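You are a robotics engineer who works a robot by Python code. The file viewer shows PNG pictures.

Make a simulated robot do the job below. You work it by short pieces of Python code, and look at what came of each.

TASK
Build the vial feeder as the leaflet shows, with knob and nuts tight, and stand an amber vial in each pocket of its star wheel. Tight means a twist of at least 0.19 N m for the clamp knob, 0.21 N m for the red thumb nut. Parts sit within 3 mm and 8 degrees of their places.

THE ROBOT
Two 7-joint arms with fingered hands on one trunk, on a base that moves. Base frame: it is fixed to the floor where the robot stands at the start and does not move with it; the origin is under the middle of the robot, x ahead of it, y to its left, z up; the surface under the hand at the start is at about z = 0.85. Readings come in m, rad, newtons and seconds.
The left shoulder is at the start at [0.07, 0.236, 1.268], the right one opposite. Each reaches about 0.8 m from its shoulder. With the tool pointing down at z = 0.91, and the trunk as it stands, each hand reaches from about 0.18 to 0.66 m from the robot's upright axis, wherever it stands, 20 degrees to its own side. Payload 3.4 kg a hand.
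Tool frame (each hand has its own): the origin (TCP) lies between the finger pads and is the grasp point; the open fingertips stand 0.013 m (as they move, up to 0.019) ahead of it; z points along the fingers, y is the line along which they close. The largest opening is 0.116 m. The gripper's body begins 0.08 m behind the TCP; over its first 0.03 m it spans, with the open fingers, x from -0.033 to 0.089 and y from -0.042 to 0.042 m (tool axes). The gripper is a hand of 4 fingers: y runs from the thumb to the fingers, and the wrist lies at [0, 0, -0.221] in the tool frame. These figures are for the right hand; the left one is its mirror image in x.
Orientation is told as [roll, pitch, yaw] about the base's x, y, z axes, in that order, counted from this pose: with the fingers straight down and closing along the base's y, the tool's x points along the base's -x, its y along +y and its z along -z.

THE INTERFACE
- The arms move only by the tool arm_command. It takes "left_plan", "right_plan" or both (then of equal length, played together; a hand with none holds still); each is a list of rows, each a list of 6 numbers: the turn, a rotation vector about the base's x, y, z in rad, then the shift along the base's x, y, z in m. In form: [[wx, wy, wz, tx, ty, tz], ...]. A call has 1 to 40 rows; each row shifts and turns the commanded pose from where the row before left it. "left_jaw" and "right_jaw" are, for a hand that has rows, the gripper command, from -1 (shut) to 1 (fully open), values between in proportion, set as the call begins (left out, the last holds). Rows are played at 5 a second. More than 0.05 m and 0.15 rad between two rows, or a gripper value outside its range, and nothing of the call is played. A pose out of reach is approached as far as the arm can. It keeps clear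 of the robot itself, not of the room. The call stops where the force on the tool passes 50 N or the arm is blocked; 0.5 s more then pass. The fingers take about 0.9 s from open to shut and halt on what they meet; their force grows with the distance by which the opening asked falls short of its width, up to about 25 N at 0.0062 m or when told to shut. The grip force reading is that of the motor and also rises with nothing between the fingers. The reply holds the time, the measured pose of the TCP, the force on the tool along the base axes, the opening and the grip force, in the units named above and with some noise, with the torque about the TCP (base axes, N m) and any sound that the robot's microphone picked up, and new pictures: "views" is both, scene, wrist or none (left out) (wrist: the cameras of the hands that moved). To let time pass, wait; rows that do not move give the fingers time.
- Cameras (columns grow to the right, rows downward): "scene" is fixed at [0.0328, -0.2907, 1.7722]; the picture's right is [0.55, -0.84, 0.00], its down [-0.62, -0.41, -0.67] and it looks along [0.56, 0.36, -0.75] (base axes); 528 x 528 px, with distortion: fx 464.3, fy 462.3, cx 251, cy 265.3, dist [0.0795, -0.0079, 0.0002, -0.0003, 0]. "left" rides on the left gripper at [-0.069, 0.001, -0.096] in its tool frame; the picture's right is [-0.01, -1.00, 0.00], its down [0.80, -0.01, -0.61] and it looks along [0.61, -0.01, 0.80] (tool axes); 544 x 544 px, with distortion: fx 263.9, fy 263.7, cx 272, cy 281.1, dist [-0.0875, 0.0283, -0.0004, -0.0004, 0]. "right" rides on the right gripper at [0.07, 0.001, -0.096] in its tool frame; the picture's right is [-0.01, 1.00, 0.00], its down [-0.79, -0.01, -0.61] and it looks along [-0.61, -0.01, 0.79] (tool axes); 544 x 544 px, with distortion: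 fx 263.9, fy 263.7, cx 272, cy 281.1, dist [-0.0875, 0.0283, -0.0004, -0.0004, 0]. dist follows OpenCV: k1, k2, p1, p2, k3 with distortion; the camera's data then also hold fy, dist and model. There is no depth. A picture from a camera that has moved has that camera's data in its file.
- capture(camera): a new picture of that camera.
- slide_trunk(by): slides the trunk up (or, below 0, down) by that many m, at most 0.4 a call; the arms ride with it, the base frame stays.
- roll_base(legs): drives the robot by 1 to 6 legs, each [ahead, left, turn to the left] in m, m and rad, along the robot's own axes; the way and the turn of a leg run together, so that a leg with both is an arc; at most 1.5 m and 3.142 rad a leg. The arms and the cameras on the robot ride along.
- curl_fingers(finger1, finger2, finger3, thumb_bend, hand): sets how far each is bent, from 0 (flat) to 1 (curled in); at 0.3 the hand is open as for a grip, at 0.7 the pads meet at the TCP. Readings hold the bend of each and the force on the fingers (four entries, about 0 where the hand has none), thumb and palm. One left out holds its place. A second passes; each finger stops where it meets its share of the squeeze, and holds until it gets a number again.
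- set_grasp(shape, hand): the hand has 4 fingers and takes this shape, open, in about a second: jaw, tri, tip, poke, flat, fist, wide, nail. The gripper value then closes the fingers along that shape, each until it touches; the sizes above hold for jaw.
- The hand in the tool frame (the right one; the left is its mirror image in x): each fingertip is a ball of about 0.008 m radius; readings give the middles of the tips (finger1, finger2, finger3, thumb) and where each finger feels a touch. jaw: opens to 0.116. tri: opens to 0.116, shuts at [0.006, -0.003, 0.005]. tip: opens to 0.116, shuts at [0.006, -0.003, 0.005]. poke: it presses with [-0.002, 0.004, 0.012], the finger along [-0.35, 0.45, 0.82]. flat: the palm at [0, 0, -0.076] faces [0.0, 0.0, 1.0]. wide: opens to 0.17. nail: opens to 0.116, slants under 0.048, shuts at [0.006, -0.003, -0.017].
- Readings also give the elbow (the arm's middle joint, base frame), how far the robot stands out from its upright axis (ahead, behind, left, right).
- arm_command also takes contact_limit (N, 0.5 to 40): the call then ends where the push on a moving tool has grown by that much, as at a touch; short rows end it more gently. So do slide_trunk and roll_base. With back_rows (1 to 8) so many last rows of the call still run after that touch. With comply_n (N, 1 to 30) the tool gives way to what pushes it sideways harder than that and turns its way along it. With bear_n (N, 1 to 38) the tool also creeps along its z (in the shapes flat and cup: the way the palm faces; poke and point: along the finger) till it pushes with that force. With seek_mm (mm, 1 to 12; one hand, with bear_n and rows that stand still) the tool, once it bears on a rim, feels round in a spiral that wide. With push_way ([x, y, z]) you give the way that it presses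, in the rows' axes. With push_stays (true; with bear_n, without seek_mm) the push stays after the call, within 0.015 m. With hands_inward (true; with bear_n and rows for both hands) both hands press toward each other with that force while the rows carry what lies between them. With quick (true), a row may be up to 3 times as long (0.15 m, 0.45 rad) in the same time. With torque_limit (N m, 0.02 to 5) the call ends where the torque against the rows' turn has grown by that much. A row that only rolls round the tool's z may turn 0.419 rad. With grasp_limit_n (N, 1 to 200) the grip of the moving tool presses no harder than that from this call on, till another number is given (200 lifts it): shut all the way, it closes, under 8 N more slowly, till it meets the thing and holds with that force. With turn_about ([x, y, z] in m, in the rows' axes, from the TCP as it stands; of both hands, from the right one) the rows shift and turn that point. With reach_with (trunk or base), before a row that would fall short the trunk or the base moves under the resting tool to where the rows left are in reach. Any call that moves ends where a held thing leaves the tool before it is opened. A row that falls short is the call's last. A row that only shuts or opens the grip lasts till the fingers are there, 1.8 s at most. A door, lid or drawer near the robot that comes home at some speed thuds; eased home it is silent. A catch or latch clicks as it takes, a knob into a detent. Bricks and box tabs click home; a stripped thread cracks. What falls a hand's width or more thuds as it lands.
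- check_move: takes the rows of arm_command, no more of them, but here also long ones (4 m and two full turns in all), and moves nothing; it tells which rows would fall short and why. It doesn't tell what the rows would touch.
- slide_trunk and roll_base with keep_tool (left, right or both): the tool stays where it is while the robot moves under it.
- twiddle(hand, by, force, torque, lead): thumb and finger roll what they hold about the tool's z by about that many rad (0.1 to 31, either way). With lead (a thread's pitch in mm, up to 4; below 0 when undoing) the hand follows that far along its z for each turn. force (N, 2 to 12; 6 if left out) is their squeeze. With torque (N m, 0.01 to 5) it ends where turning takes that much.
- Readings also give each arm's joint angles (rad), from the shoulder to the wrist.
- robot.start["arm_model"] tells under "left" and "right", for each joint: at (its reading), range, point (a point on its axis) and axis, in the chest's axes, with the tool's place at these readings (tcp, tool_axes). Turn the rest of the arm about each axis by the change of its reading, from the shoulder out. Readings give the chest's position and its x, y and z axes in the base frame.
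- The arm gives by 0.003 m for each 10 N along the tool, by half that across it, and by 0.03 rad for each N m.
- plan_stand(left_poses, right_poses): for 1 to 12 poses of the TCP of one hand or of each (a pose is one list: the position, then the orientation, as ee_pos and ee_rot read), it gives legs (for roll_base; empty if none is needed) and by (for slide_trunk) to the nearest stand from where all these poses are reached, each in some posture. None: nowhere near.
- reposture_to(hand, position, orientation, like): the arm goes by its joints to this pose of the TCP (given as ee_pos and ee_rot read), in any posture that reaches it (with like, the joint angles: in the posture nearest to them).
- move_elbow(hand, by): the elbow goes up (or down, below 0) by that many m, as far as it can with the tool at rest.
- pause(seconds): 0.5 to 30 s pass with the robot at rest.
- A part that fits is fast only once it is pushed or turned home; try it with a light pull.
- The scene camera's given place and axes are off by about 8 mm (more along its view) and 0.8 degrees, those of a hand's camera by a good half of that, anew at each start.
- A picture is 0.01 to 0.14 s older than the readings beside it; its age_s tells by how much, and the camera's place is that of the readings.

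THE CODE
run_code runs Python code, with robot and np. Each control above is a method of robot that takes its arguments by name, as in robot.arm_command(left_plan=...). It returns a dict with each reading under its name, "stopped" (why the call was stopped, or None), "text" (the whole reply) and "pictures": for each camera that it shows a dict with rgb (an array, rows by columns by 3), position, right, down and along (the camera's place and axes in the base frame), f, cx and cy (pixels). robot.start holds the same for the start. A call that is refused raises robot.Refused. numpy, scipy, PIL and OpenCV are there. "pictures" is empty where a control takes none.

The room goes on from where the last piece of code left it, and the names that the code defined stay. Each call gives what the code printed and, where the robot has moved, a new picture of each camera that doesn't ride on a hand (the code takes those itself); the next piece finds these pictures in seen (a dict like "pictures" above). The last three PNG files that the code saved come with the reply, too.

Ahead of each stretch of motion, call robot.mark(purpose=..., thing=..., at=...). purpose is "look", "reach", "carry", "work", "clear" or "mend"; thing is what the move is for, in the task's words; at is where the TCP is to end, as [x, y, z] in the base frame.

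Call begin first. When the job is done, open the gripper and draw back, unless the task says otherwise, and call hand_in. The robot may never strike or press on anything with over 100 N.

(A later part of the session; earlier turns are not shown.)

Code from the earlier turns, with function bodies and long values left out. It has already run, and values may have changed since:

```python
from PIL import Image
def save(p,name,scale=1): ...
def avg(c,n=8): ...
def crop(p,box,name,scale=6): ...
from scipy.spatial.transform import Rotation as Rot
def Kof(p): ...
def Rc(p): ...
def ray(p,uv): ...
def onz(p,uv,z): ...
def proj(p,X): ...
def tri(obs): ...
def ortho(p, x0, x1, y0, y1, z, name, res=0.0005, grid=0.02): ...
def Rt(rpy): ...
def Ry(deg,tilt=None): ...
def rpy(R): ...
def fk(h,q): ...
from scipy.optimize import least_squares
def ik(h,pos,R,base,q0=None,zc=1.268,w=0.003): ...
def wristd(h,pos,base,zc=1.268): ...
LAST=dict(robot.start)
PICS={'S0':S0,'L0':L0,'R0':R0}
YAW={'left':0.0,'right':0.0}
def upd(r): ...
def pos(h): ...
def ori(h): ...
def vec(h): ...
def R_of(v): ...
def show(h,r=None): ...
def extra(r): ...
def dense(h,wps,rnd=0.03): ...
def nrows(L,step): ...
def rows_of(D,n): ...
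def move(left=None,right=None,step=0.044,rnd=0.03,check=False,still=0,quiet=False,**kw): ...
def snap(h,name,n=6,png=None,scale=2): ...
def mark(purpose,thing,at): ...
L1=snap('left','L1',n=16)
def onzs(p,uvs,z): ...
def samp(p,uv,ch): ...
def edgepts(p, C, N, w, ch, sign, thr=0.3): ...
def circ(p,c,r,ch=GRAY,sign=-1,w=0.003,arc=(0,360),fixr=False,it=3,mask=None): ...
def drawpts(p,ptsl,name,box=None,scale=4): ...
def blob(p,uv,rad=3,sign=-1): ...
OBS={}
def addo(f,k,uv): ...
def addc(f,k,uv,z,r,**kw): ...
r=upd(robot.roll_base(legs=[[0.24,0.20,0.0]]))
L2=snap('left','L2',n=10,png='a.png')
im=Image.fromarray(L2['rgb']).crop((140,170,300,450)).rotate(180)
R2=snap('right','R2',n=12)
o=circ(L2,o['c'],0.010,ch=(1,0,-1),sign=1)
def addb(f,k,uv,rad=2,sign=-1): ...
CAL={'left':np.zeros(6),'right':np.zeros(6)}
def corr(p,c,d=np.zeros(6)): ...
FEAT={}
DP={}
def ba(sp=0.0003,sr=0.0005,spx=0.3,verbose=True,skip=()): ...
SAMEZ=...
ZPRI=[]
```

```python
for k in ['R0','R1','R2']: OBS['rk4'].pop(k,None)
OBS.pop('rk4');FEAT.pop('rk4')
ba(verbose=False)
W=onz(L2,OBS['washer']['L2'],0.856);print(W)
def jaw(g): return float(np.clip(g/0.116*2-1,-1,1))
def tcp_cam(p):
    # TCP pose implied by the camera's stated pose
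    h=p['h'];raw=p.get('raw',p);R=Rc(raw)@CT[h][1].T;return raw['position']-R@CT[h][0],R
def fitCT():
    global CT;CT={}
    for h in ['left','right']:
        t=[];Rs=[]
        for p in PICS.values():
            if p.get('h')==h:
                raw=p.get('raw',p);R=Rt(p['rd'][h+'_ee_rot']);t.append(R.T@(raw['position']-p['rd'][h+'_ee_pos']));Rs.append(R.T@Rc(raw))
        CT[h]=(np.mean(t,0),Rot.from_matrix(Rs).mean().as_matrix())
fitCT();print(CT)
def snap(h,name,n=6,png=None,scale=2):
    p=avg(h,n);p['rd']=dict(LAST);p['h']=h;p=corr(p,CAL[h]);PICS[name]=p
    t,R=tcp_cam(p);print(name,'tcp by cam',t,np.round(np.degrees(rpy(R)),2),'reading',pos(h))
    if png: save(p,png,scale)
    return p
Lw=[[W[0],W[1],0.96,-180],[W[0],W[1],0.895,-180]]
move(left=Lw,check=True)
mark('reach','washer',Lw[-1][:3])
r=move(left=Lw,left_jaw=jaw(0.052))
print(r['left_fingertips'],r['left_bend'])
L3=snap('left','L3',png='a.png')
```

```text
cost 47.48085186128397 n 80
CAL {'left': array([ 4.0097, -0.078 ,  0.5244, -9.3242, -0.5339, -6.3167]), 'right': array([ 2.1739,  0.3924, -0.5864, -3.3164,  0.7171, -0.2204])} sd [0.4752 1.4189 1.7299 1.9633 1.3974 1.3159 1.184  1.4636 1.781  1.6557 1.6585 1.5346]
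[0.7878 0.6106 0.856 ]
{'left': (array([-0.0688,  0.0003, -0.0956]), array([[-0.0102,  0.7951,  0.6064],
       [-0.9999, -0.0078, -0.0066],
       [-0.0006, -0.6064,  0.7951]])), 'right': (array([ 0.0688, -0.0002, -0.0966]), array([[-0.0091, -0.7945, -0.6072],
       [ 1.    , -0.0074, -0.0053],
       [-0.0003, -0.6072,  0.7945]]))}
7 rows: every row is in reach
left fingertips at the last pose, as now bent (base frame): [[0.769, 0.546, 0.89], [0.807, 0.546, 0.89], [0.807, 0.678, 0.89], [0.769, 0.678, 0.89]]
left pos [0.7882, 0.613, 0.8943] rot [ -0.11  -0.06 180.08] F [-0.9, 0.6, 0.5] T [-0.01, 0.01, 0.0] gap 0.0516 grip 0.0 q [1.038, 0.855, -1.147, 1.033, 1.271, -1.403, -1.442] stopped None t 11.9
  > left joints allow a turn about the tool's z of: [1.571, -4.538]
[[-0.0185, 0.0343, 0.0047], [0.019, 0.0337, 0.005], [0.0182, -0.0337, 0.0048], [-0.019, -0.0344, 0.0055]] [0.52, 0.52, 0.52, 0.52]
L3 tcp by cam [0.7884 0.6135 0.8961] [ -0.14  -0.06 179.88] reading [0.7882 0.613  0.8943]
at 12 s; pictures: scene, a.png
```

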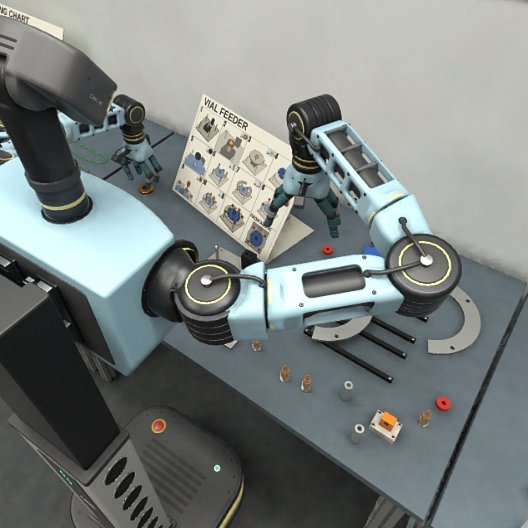

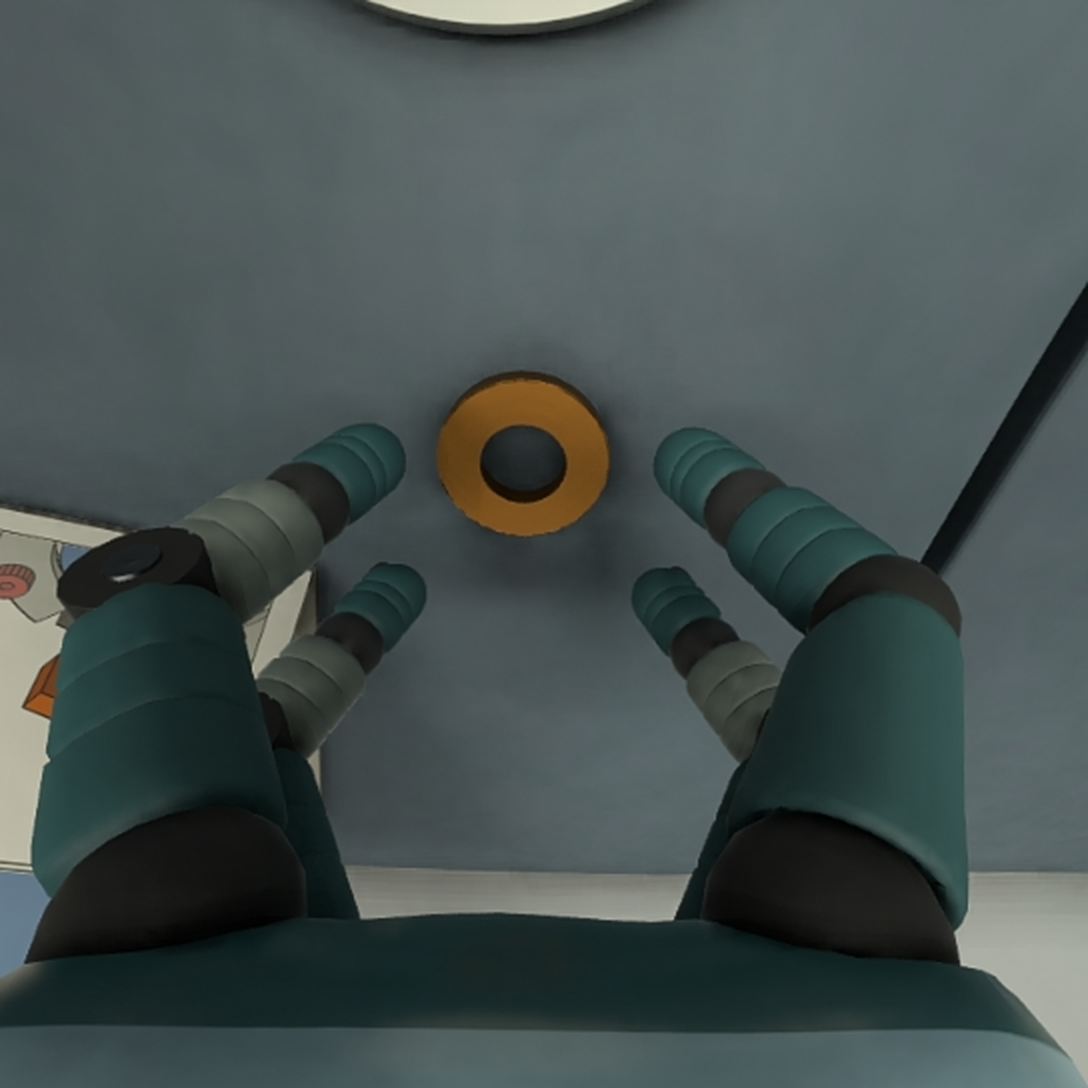

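```python
o=addc('washer','L3',(261.5,228.5),0.856,0.0238,ch=(1,0,-1),w=0.003)
o2=circ(L3,o['c'],0.0117,ch=(1,0,-1),sign=1);print(o2['c'],o2['r'])
print(tri([(L2,OBS['washer']['L2']),(L3,OBS['washer']['L3'])]))
def toolcam(p):
    # picture with the camera given in the tool frame
    h=p['h'];q=dict(p);q.pop('raw',None);q['position']=CT[h][0].copy();q['right'],q['down'],q['along']=CT[h][1].T
    return corr(q,CAL[h])
def ballpts(q,c,r=0.008):
    d=c-q['position'];D=np.linalg.norm(d);d/=D;a=np.cross(d,[0,0,1]);a/=np.linalg.norm(a);b=np.cross(a,d)
    t=np.radians(np.arange(0,360,8));N=np.outer(np.cos(t),a)+np.outer(np.sin(t),b)
    return c-d*r*r/D+r*np.sqrt(1-r*r/D/D)*N,N
q=toolcam(L3)
drawpts(L3,[proj(q,ballpts(q,np.array(t))[0]) for t in L3['rd']['left_fingertips']]+[o['E'],o2['E']],'a.png',(130,170,400,340),5)
q=toolcam(L2)
drawpts(L2,[proj(q,ballpts(q,np.array(t))[0]) for t in L2['rd']['left_fingertips']],'b.png',(60,190,480,340),3)
q=toolcam(R2)
drawpts(R2,[proj(q,ballpts(q,np.array(t))[0]) for t in R2['rd']['right_fingertips']],'c.png',(60,190,480,340),3)
```

```text
washer L3 [0.7896 0.6116 0.856 ] r 0.0244 n 90 res 0.00005 [261.1085 231.9048]
[0.7898 0.6116 0.856 ] 0.012310983226654736
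(array([0.7881, 0.611 , 0.8575]), [array([0.7, 0.5]), array([-1.2, -1.1])])
at 12 s; pictures: a.png, b.png, c.png
```

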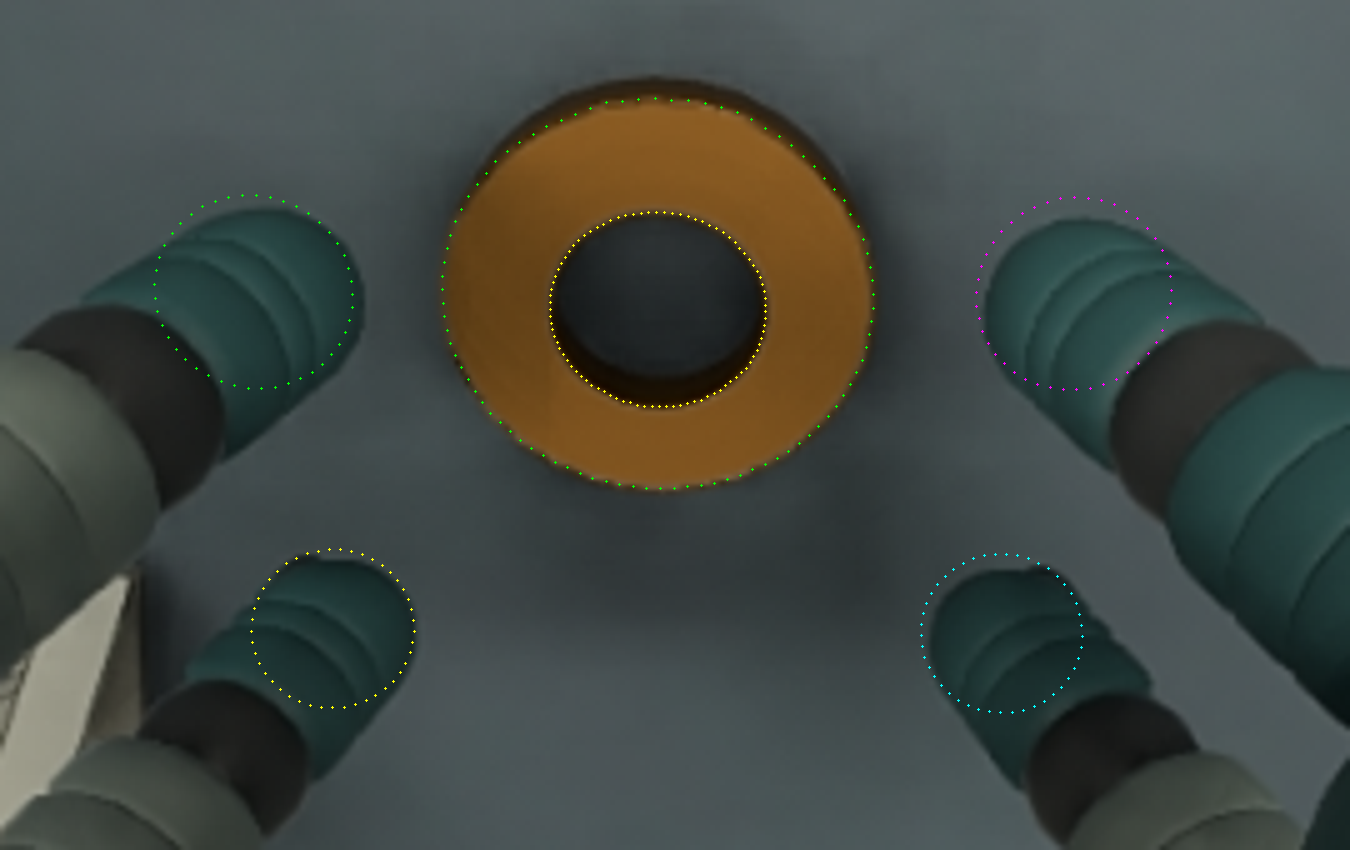

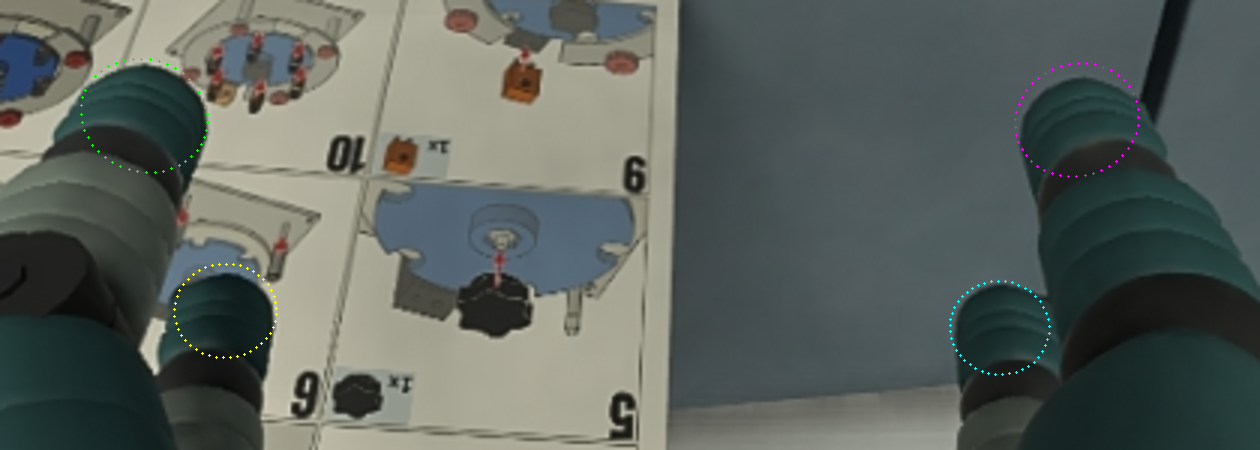

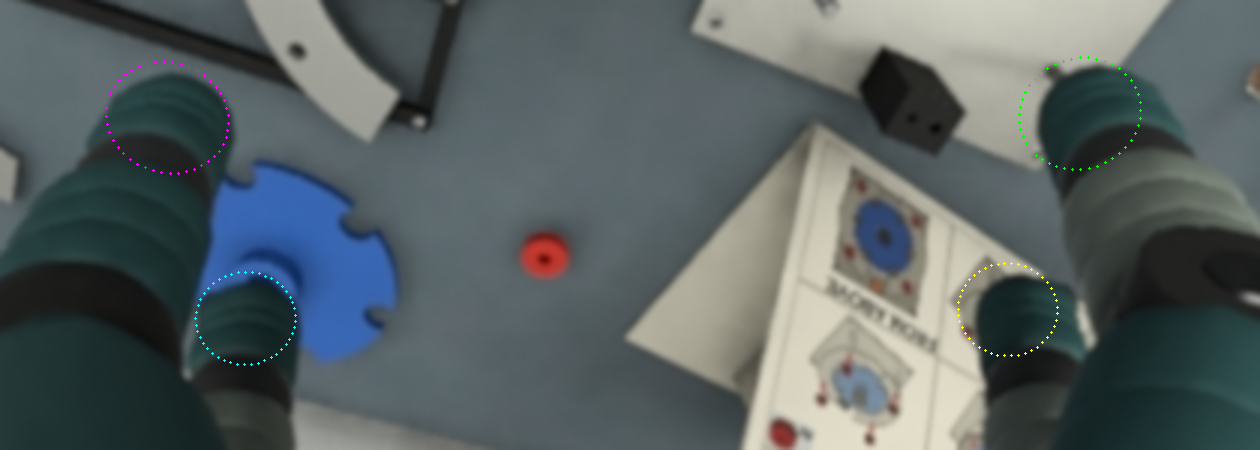

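```python
def rel(h,dxyz,yaw=None): return list(pos(h)+np.array(dxyz))+[YAW[h] if yaw is None else yaw]
def rows(h,rws,quiet=False,**kw):
    rws=[[0.,0.,0.]+[float(x) for x in r] if len(r)==3 else [float(x) for x in r] for r in rws]
    if 'jaw' in kw: kw[h+'_jaw']=kw.pop('jaw')
    r=upd(robot.arm_command(**{h+'_plan':rws},**kw))
    if not quiet: show(h);extra(r)
    return r
mark('reach','washer',[0.788,0.611,0.865])
r=rows('left',[[-0.0005,-0.002,-0.016]]+[[0,0,-0.004]]*2+[[0,0,-0.002]]*6,contact_limit=3)
print(r['left_fingertips'],r['left_finger forces'])
L4=snap('left','L4',png='a.png')
```

```text
left pos [0.7882, 0.6091, 0.8631] rot [ -0.11  -0.06 180.08] F [0.2, -0.6, 0.3] T [-0.03, -0.06, 0.03] gap 0.0516 grip 0.1 q [0.998, 0.803, -1.152, 0.956, 1.257, -1.34, -1.464] stopped stopped in row 9 (left hand): the force on the tool changed by as much as was asked; the commanded pose now lies on the row's line, as far along as the tool got t 14.6
  > left joints allow a turn about the tool's z of: [1.396, -4.538]
  > stopped in row 9 (left hand): the force on the tool changed by as much as was asked; the commanded pose now lies on the row's line, as far along as the tool got
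[[-0.0185, 0.0343, 0.0047], [0.019, 0.0337, 0.005], [0.0182, -0.0337, 0.0048], [-0.019, -0.0344, 0.0055]] [0.0, 0.2, 0.0, 0.0, 0.1, 0.1]
L4 tcp by cam [0.7881 0.6087 0.8652] [ -0.07  -0.13 179.91] reading [0.7882 0.6091 0.8631]
at 15 s; pictures: scene, a.png
```

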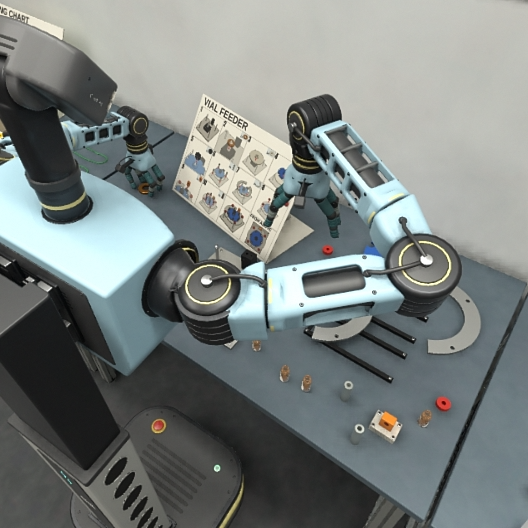

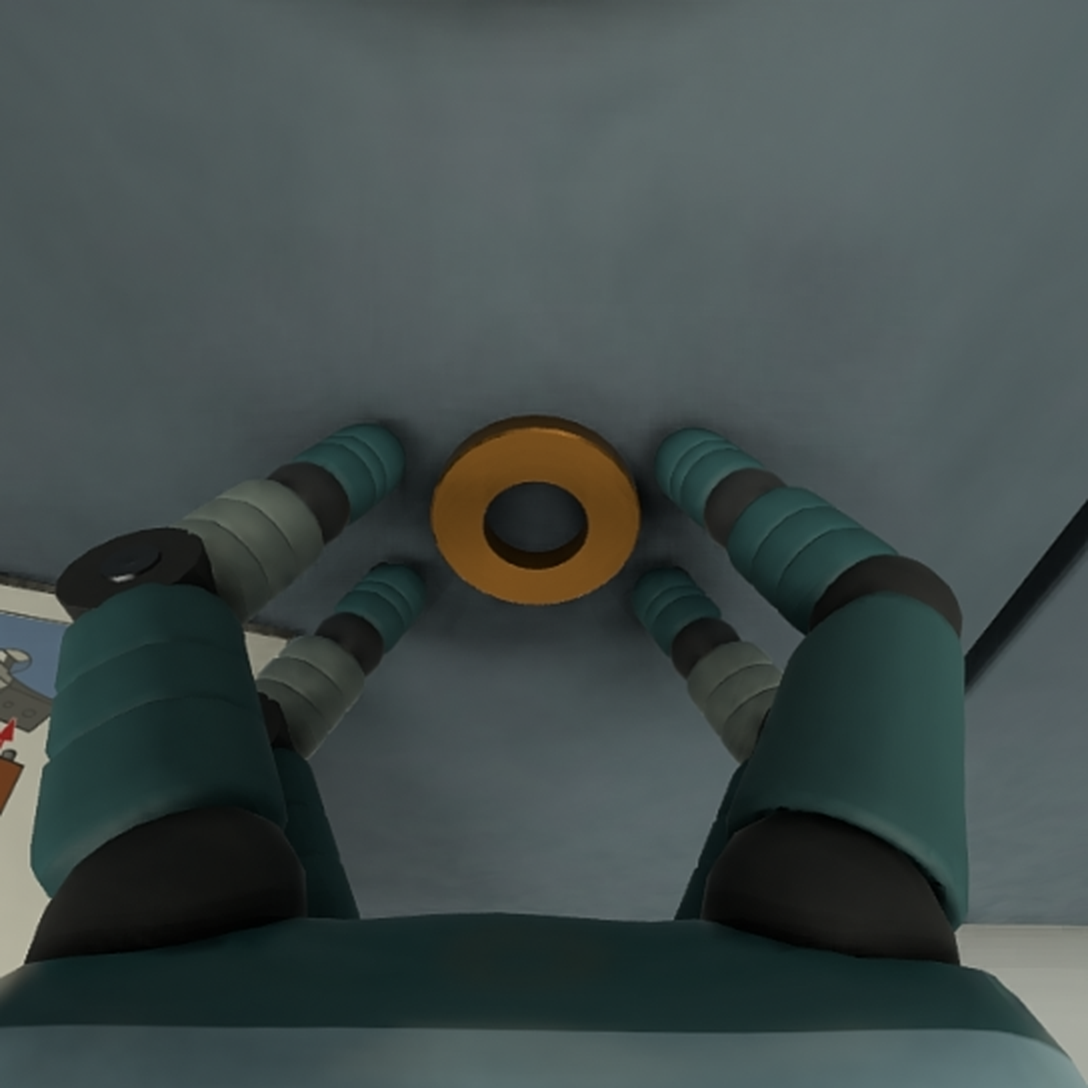

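```python
o=addc('washer','L4',(267.5,260),0.858,0.024,ch=(1,0,-1),w=0.003)
for z in [0.856,0.858,0.86,0.862]:
    for k in ['L2','L3','L4']:
        p=PICS[k];c=onz(p,OBS['washer'][k],z)
        a=circ(p,c,0.024,ch=(1,0,-1));b=circ(p,c,0.012,ch=(1,0,-1),sign=1);print(z,k,a['c'],'%.5f %.5f'%(a['r'],b['r']))
def intool(p,X):
    t,R=tcp_cam(p);return R.T@(np.array(X)-t)
print(intool(L4,o['c']))
```

```text
washer L4 [0.7884 0.6109 0.858 ] r 0.0243 n 90 res 0.00006 [267.3787 263.0007]
0.856 L2 [0.7878 0.6106 0.856 ] 0.02392 0.01184
0.856 L3 [0.7896 0.6116 0.856 ] 0.02442 0.01231
0.856 L4 [0.7898 0.6109 0.856 ] 0.02474 0.01252
0.858 L2 [0.7874 0.6102 0.858 ] 0.02377 0.01177
0.858 L3 [0.7886 0.6117 0.858 ] 0.02406 0.01213
0.858 L4 [0.7884 0.6109 0.858 ] 0.02427 0.01228
0.86 L2 [0.787  0.6097 0.86  ] 0.02363 0.01170
0.86 L3 [0.7875 0.6118 0.86  ] 0.02370 0.01195
0.86 L4 [0.7871 0.6109 0.86  ] 0.02380 0.01204
0.862 L2 [0.7866 0.6093 0.862 ] 0.02348 0.01162
0.862 L3 [0.7865 0.6119 0.862 ] 0.02334 0.01177
0.862 L4 [0.7858 0.611  0.862 ] 0.02332 0.01180
[ 0.0003 -0.0022  0.0072]
at 15 s; pictures: none, as the robot has not moved
```

```python
mark('reach','washer',[0.788,0.611,0.864])
r=rows('left',[[0,0.002,0.0003]]+[[0,0,0]]*3,jaw=-1,grasp_limit_n=10)
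print(r['left_fingertips'],r['left_finger forces'])
L5=snap('left','L5',png='a.png')
```

```text
left pos [0.7875, 0.6111, 0.8649] rot [ -0.11  -0.06 180.08] F [0.8, 0.6, 2.3] T [-0.01, -0.02, -0.02] gap 0.0283 grip 7.8 q [0.998, 0.806, -1.15, 0.955, 1.257, -1.34, -1.468] stopped None t 16.1
  > left joints allow a turn about the tool's z of: [1.396, -4.538]
[[-0.0192, 0.0243, 0.0051], [0.0193, 0.0221, 0.0053], [0.0192, -0.0204, 0.0055], [-0.0185, -0.0223, 0.0053]] [5.4, 4.9, 3.9, 0.0, 5.9, 0.0]
L5 tcp by cam [0.788  0.6114 0.8654] [ -0.05  -0.14 179.86] reading [0.7875 0.6111 0.8649]
at 16 s; pictures: scene, a.png
```

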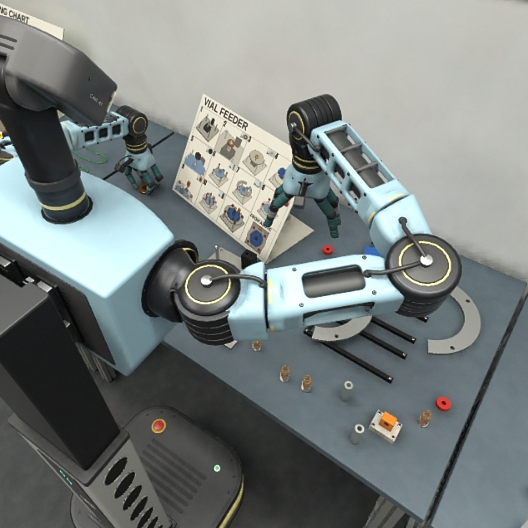

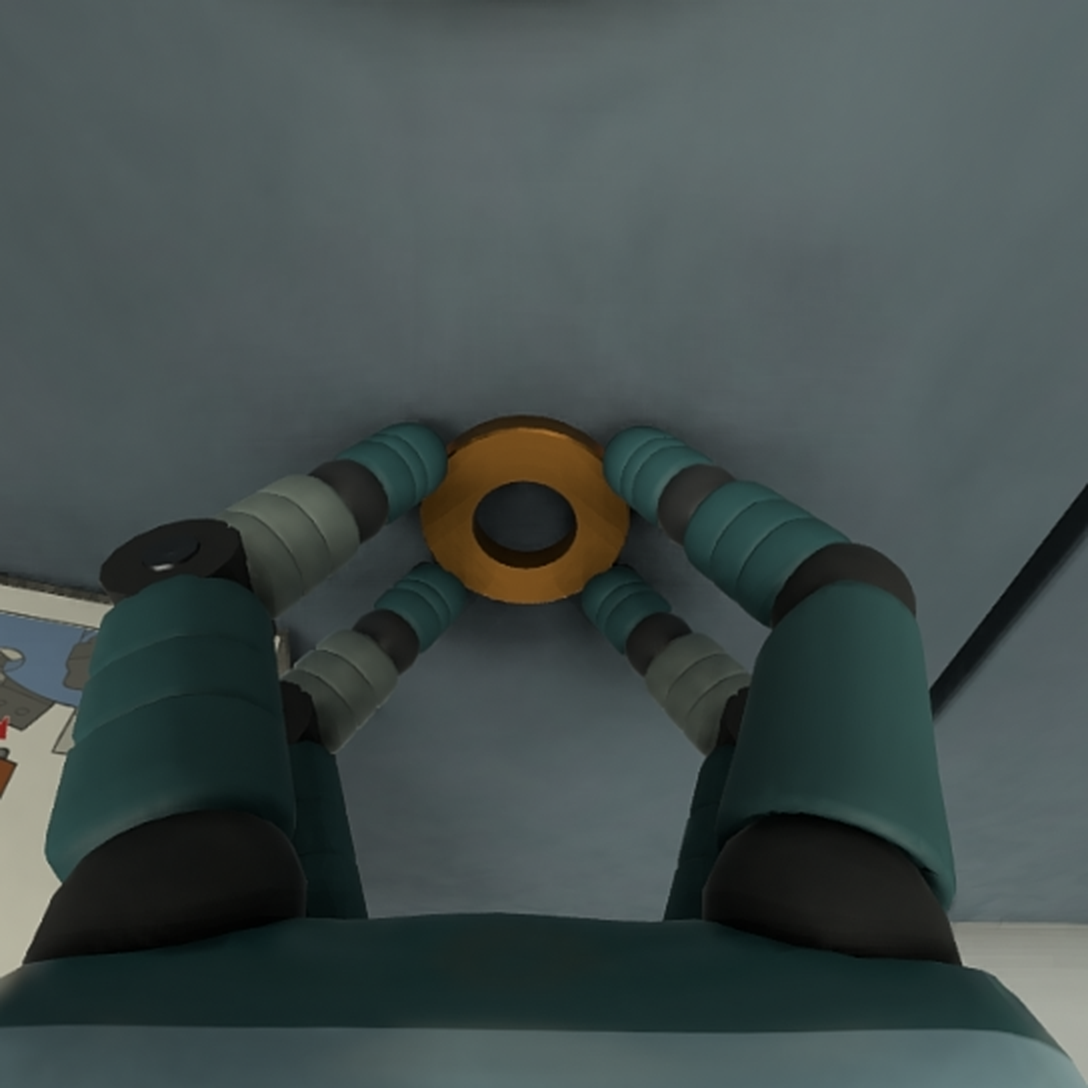

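```python
print([onz(R2,OBS['shaft']['R2'],z) for z in [0.94,0.95,0.96]])
SH=np.array([0.5746,0.163])
Lw=[[0.788,0.611,0.93,-180],[0.72,0.47,1.0,-180],[SH[0],SH[1]+0.04,1.0,-180],[SH[0],SH[1],0.985,-180]]
move(left=Lw,check=True)
mark('carry','bronze washer',Lw[-1][:3])
r=move(left=Lw,step=0.036,still=2)
print(r['left_fingertips'],r['left_finger forces'])
L6=snap('left','L6',n=10,png='a.png');R3=snap('right','R3',png='b.png')
```

```text
[array([0.5747, 0.1687, 0.94  ]), array([0.5746, 0.1624, 0.95  ]), array([0.5745, 0.1561, 0.96  ])]
16 rows: every row is in reach
left fingertips at the last pose, as now bent (base frame): [[0.556, 0.14, 0.979], [0.594, 0.142, 0.979], [0.594, 0.184, 0.979], [0.556, 0.187, 0.979]]
left pos [0.5766, 0.164, 0.9853] rot [ -0.11   0.   180.08] F [0.9, 0.7, 0.4] T [0.02, -0.01, -0.03] gap 0.0247 grip 10.4 q [1.171, 0.222, -1.426, 1.902, 1.211, -1.742, 0.051] stopped None t 21.4
  > left joints allow a turn about the tool's z of: [2.967, -2.967]
[[-0.0191, 0.0178, 0.003], [0.0193, 0.0168, 0.0028], [0.0193, -0.0161, 0.0034], [-0.0185, -0.0179, 0.0038]] [7.2, 8.8, 6.8, 0.0, 6.3, 0.1]
L6 tcp by cam [0.5775 0.1633 0.9858] [ -0.05   0.07 179.97] reading [0.5766 0.164  0.9853]
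R3 tcp by cam [ 0.6376 -0.0041  1.1493] [ 0.02 -0.25 19.74] reading [ 0.6385 -0.0052  1.15  ]
at 21 s; pictures: scene, a.png, b.png
```

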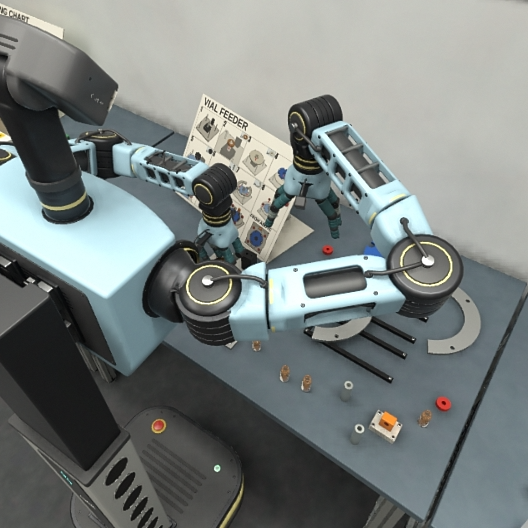

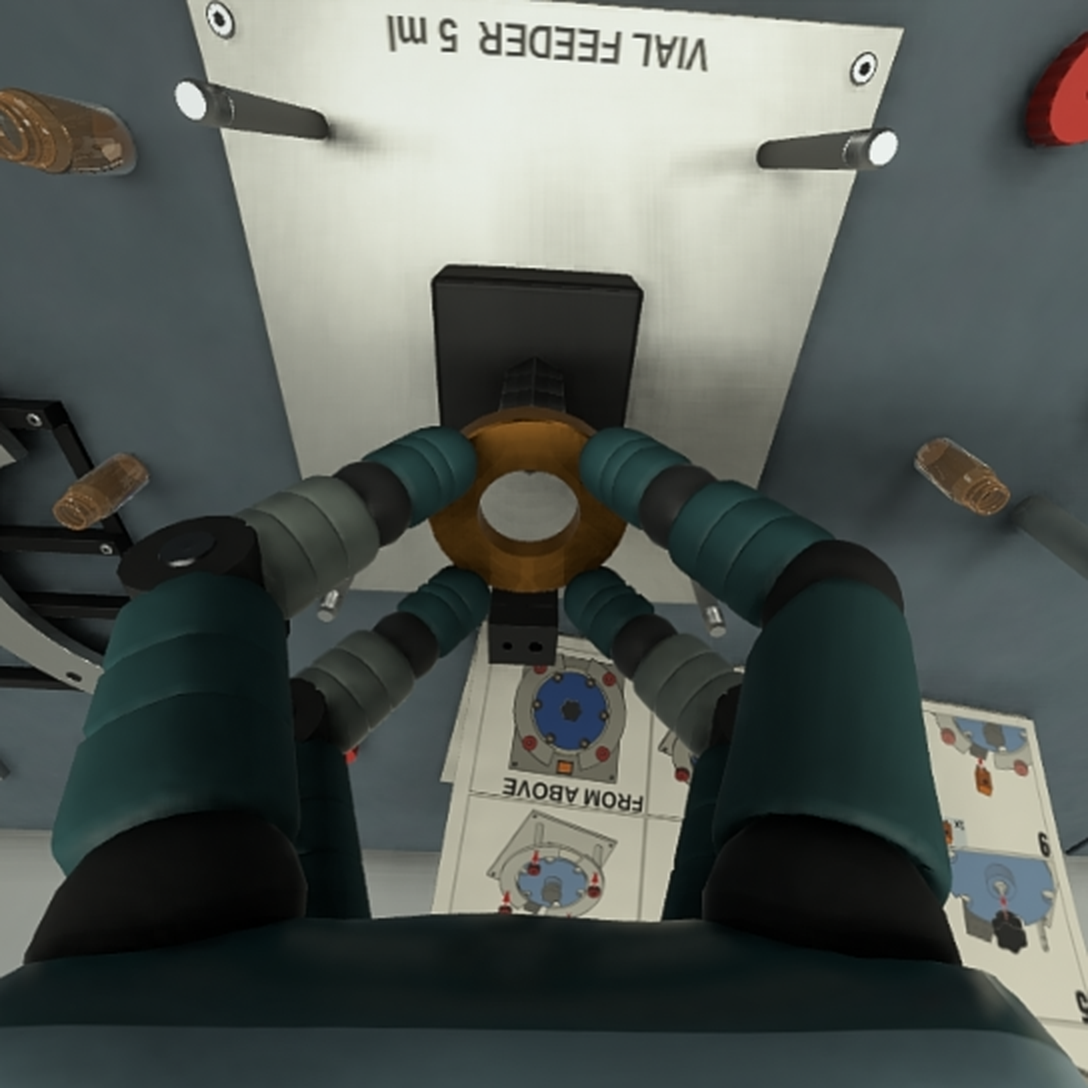

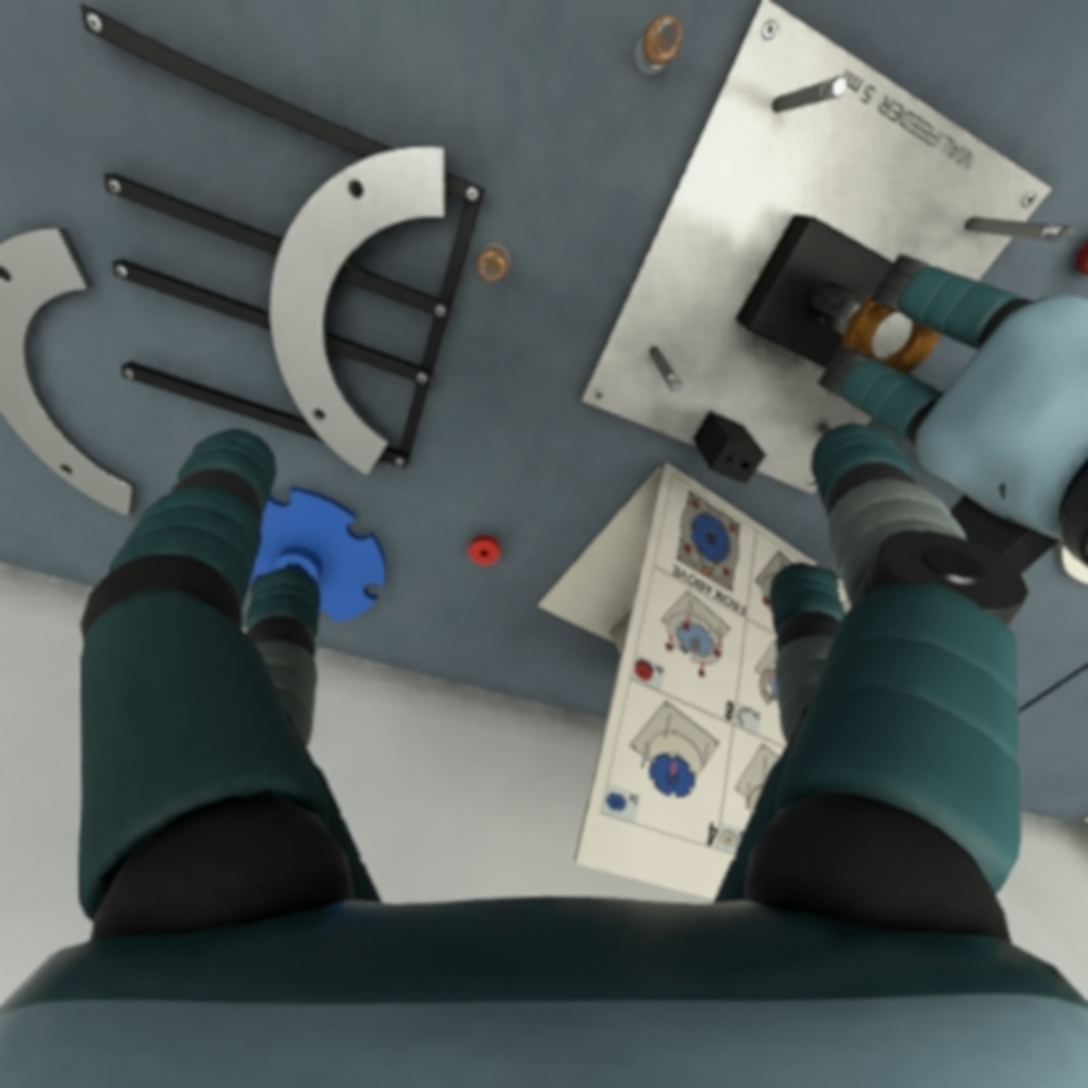

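```python
for a in [('scNR','L6',(109.5,9.5),4),('scNL','L6',(432,33.5),4),('stNR','L6',(95,49),10,1),('stNL','L6',(440.5,73.5),10,1),('phS','L6',(253,322.5),4),('phB','L6',(267.3,323.3),5),('stFR','L6',(162.3,307),0),('stFL','L6',(358.3,314.5),0),('rk5','L6',(16.5,209.5),5,1),('rk6','L6',(52.5,274),5,1)]:
    print(a[0],addb(*a))
ba(sp=0.0006,sr=0.001)
crop(L6,(195,160,335,340),'a.png',7)
crop(L6,(225,315,335,470),'b.png',8)
t,R=tcp_cam(L6)
for z in [0.973,0.975,0.977,0.98]:
    c=onz(L6,(264,254),z)
    b=circ(L6,c,0.012,ch=(1,0,-1),sign=1,w=0.002,mask=lambda a:(np.abs(a-180)<100))
    a=circ(L6,c,0.024,ch=(1,0,-1),w=0.002,mask=lambda a:(np.abs((a+15)%90-15)<15))
    print(z,a['c'],a['r'],a['res'],b['c'],b['r'],b['res'])
drawpts(L6,[a['E'],b['E']],'c.png',(195,160,335,340),7)
```

```text
scNR [109.0863   9.2395]
scNL [431.9634  33.9554]
stNR [95.9053 50.6611]
stNL [441.168  73.764]
phS [253.3073 322.5465]
phB [267.3378 323.0215]
stFR [162.3 307. ]
stFL [358.3 314.5]
rk5 [ 17.4182 208.3234]
rk6 [ 52.873  273.3488]
cost 59.4808409346668 n 103
CAL {'left': array([  3.6756,  -1.0772,  -0.0304, -12.8488,   0.1856,  -6.1591]), 'right': array([ 1.2683,  0.7727, -0.3489, -3.392 ,  2.4034, -0.1208])} sd [0.5387 1.3913 1.7355 1.5485 1.5751 1.526  1.187  1.5396 1.833  1.7228 1.85   1.8363]
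L0 d [-0.05  0.01 -0.09 -0.07  0.05  0.73] stNL(-0.3,0.5) stNR(0.1,-0.9)
L1 d [ 0.09  0.24  0.3  -0.12  0.26  0.22] 
L2 d [ 0.47  0.25  0.24  0.17 -0.43  0.18] 
L3 d [-0.16 -0.54 -0.06 -0.2   0.07 -0.11] 
L4 d [-0.11  0.16 -0.08  0.05  0.05  0.03] 
L6 d [-0.28 -0.04 -0.35 -0.08 -0.26 -0.91] 
R0 d [ 0.38  0.04  0.01  0.16 -0.6   0.33] 
R1 d [ 0.13  0.09  0.02  0.46 -0.08 -0.33] 
R2 d [-0.48 -0.21 -0.   -0.73  0.52  0.04] 
nut1 [0.4614 0.4105 0.8611] [0.5 0.7 3. ]
nut2 [0.483  0.3405 0.8611] [0.5 0.5 3. ]
nut4 [0.8612 0.017  0.8611] [2.1 1.1 3. ]
sp1 [0.4595 0.4931 0.9107] [0.6 0.7 2.2]
sp2 [0.6456 0.4272 0.9107] [0.6 0.7 2.2]
sp3 [ 0.4996 -0.2101  0.9107] [1.  1.1 2.2]
sp4 [ 0.43   -0.2655  0.9107] [1.1 1.1 2.2]
scNL [0.4794 0.2666 0.8617] [0.4 0.5 2.2]
scNR [0.4716 0.067  0.8617] [0.6 0.7 2.2]
scFL [0.6991 0.2578 0.8617] [0.7 0.6 2.2]
g1a [ 0.6173 -0.1305  0.8707] [0.9 1.  2.4]
g1b [ 0.7703 -0.1369  0.8707] [1.2 1.  2.4]
stNL [0.5017 0.2421 0.9353] [0.4 0.4 2.2]
washer [0.7883 0.6108 0.8568] [1.  0.6 2.9]
scFR [0.6921 0.0582 0.8617] [0.8 0.8 2.2]
stNR [0.4959 0.0901 0.9352] [0.6 0.6 2.2]
stFR [0.6483 0.0835 0.9352] [0.7 0.7 2.2]
phS [0.6868 0.1514 0.9139] [0.7 0.6 2.2]
phB [0.6872 0.1644 0.9139] [0.7 0.6 2.2]
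stFL [0.6541 0.2362 0.9352] [0.6 0.5 2.2]
0.973 [0.5774 0.1631 0.973 ] 0.02424553462484643 7.636924672391708e-05 [0.5771 0.1634 0.973 ] 0.012414781409549514 3.942299608941657e-05
0.975 [0.5745 0.1645 0.975 ] 0.02543446581038769 0.00013287812555352538 [0.5758 0.1634 0.975 ] 0.012182296643108917 3.940102815206542e-05
0.977 [0.5732 0.1646 0.977 ] 0.024962360469859154 0.00012395128613827341 [0.5745 0.1635 0.977 ] 0.01194939136725419 4.038276984905803e-05
0.98 [0.5713 0.162  0.98  ] 0.02427740451070933 0.00012372212190717158 [0.5726 0.1636 0.98  ] 0.011600819060701123 4.021284065358274e-05
at 21 s; pictures: a.png, b.png, c.png
```

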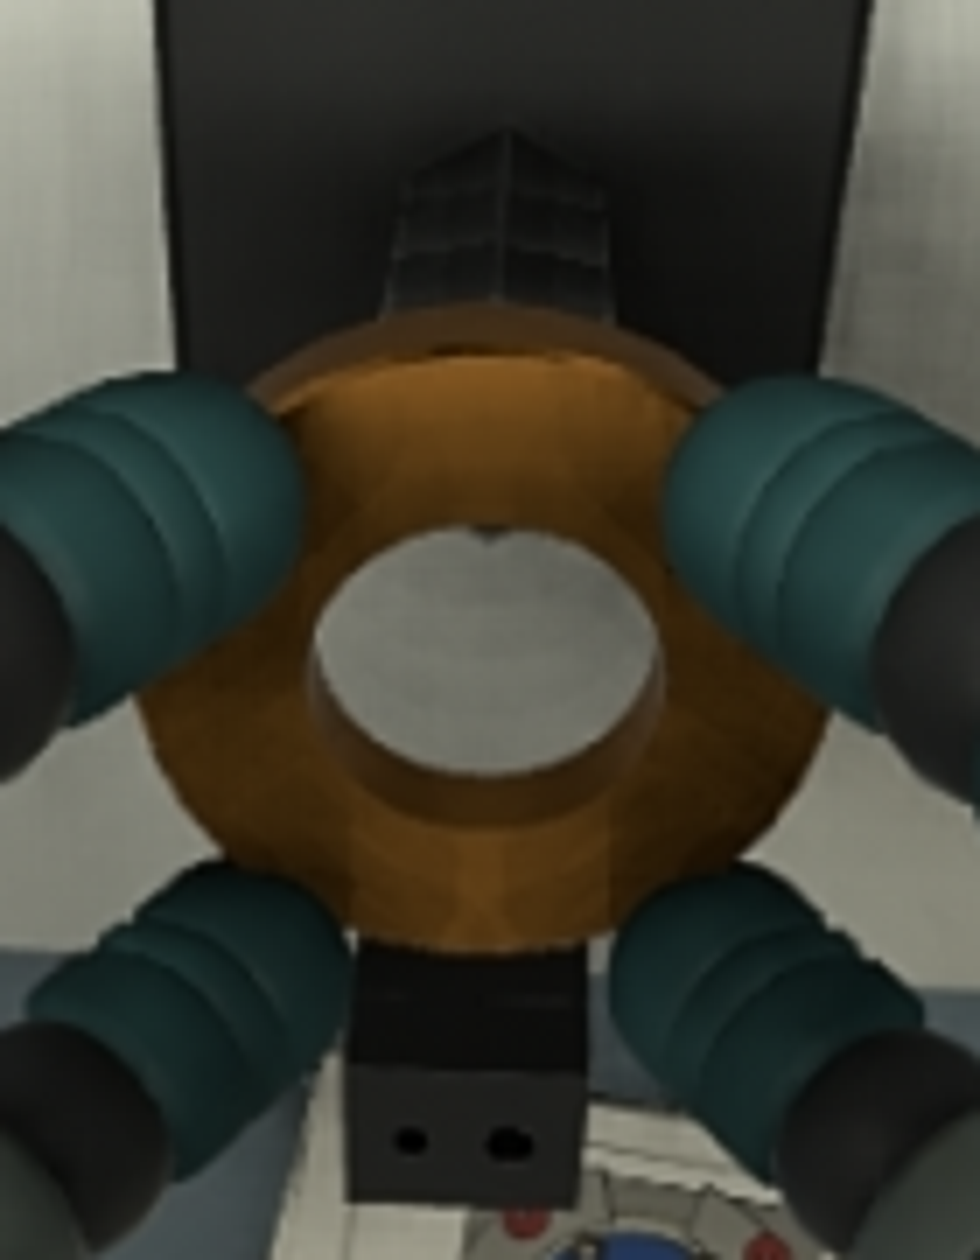

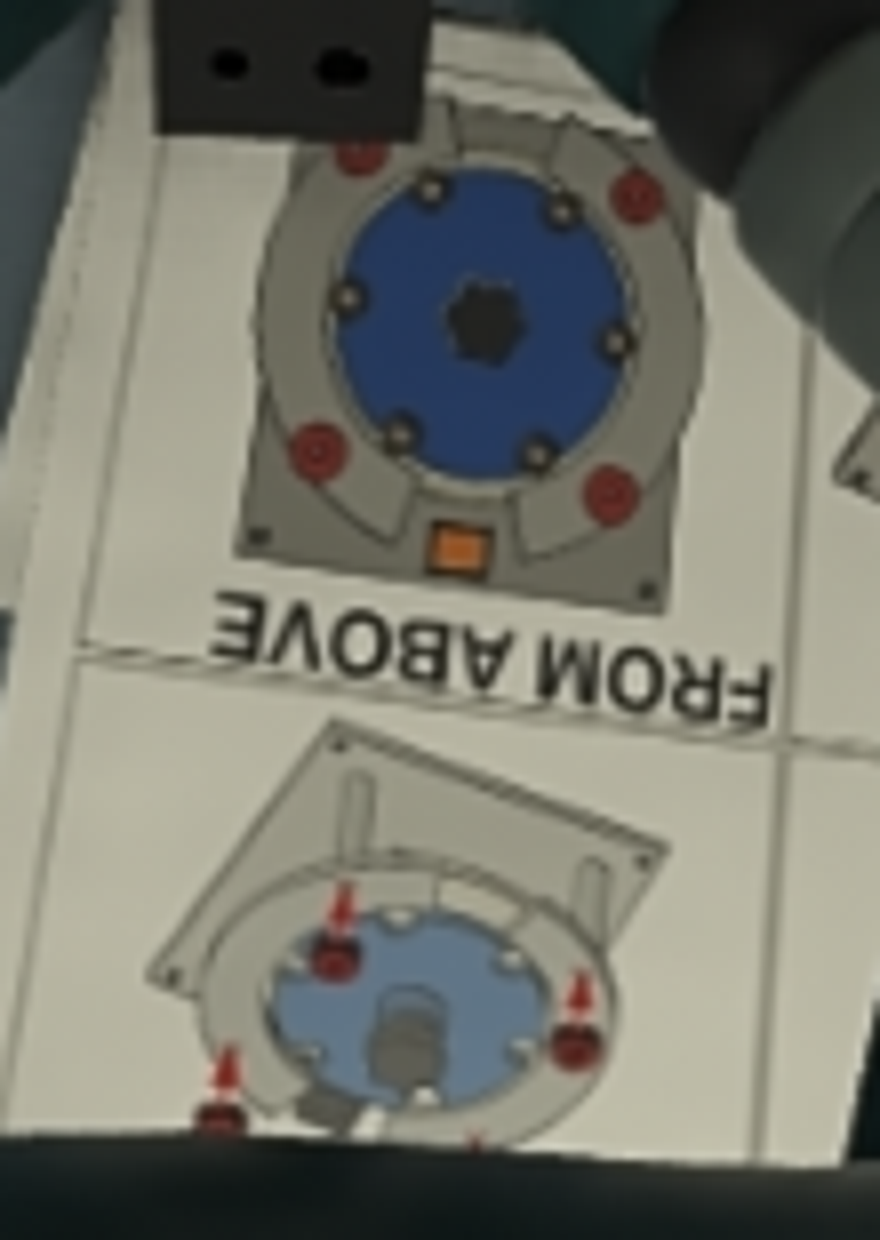

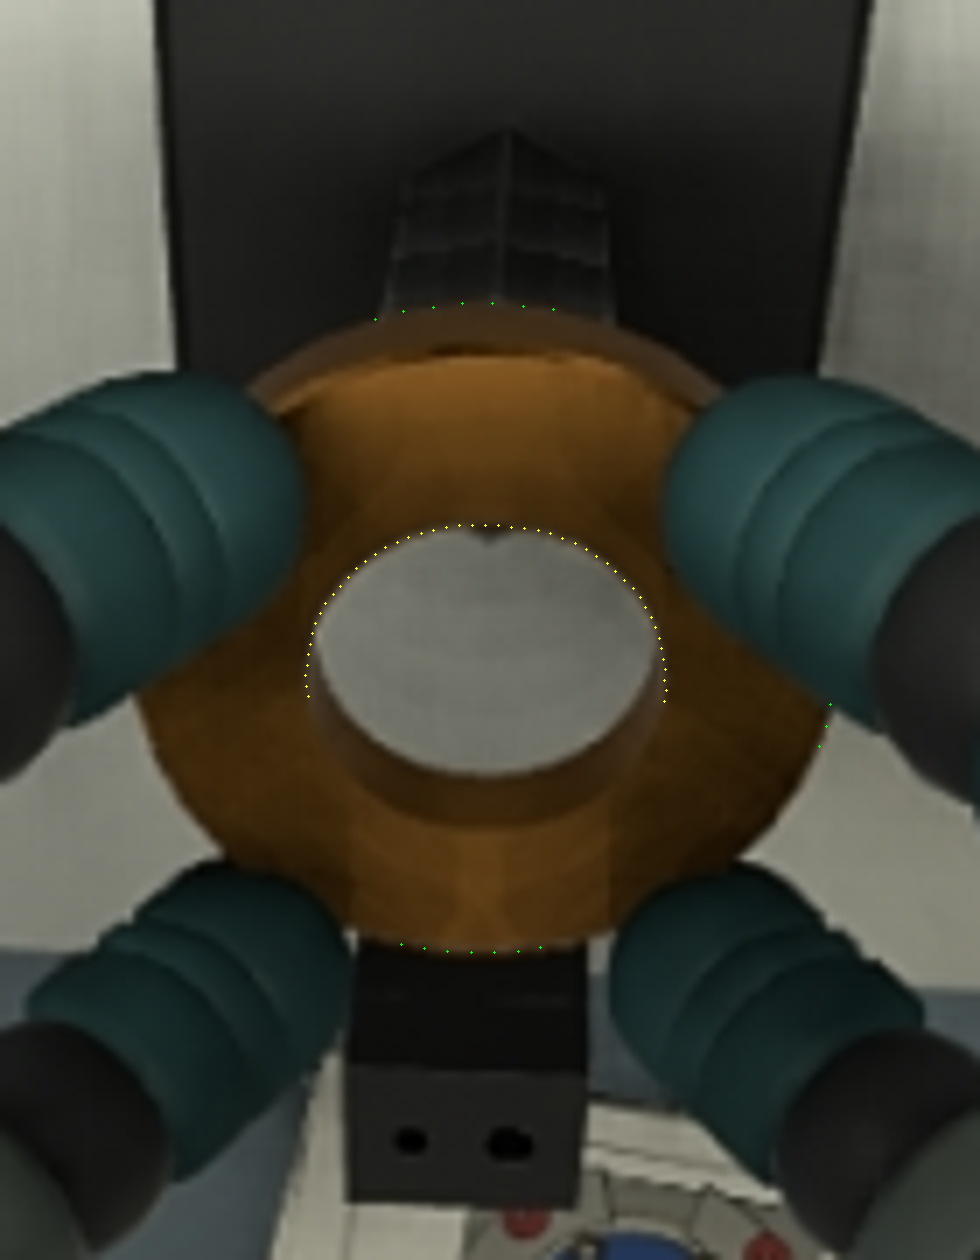

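```python
SH=np.mean([FEAT[k][:2] for k in ['stNL','stNR','stFL','stFR']],0);print(SH)
print('block',tri([(L1,(472/5-.5,70+582/5-.5)),(L6,(432/2-.5,283/2-.5)),(R2,(280+628/5-.5,545/5-.5))]))
mark('carry','bronze washer',[SH[0],SH[1],0.90])
r=rows('left',[[-0.0011,-0.0004,-0.008]]+[[0,0,-0.01]]*7+[[0,0,-0.003]]*8,contact_limit=2.5)
print(r['left_fingertips'],r['left_finger forces'])
L7=snap('left','L7',n=6,png='a.png')
```

```text
[0.575 0.163]
block (array([0.5396, 0.1295, 0.8889]), [array([-0.2,  0.4]), array([ 0.6, -0.9]), array([-0.2,  0.1])])
left pos [0.5738, 0.1644, 0.9535] rot [ -0.06   0.11 180.02] F [1.7, -0.2, 0.5] T [-0.03, -0.02, 0.01] gap 0.025 grip 10.0 q [1.124, 0.23, -1.48, 1.883, 1.147, -1.684, 0.038] stopped stopped in row 5 (left hand): the force on the tool changed by as much as was asked; the commanded pose now lies on the row's line, as far along as the tool got t 23.7
  > left joints allow a turn about the tool's z of: [3.142, -3.142]
  > stopped in row 5 (left hand): the force on the tool changed by as much as was asked; the commanded pose now lies on the row's line, as far along as the tool got
[[-0.0191, 0.0185, 0.0021], [0.0193, 0.0168, 0.0028], [0.0193, -0.0161, 0.0034], [-0.0185, -0.0179, 0.0038]] [6.9, 10.0, 7.3, 0.0, 6.4, 0.1]
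L7 tcp by cam [0.5729 0.1642 0.9537] [ -0.02   0.12 179.93] reading [0.5738 0.1644 0.9535]
at 24 s; pictures: scene, a.png
```

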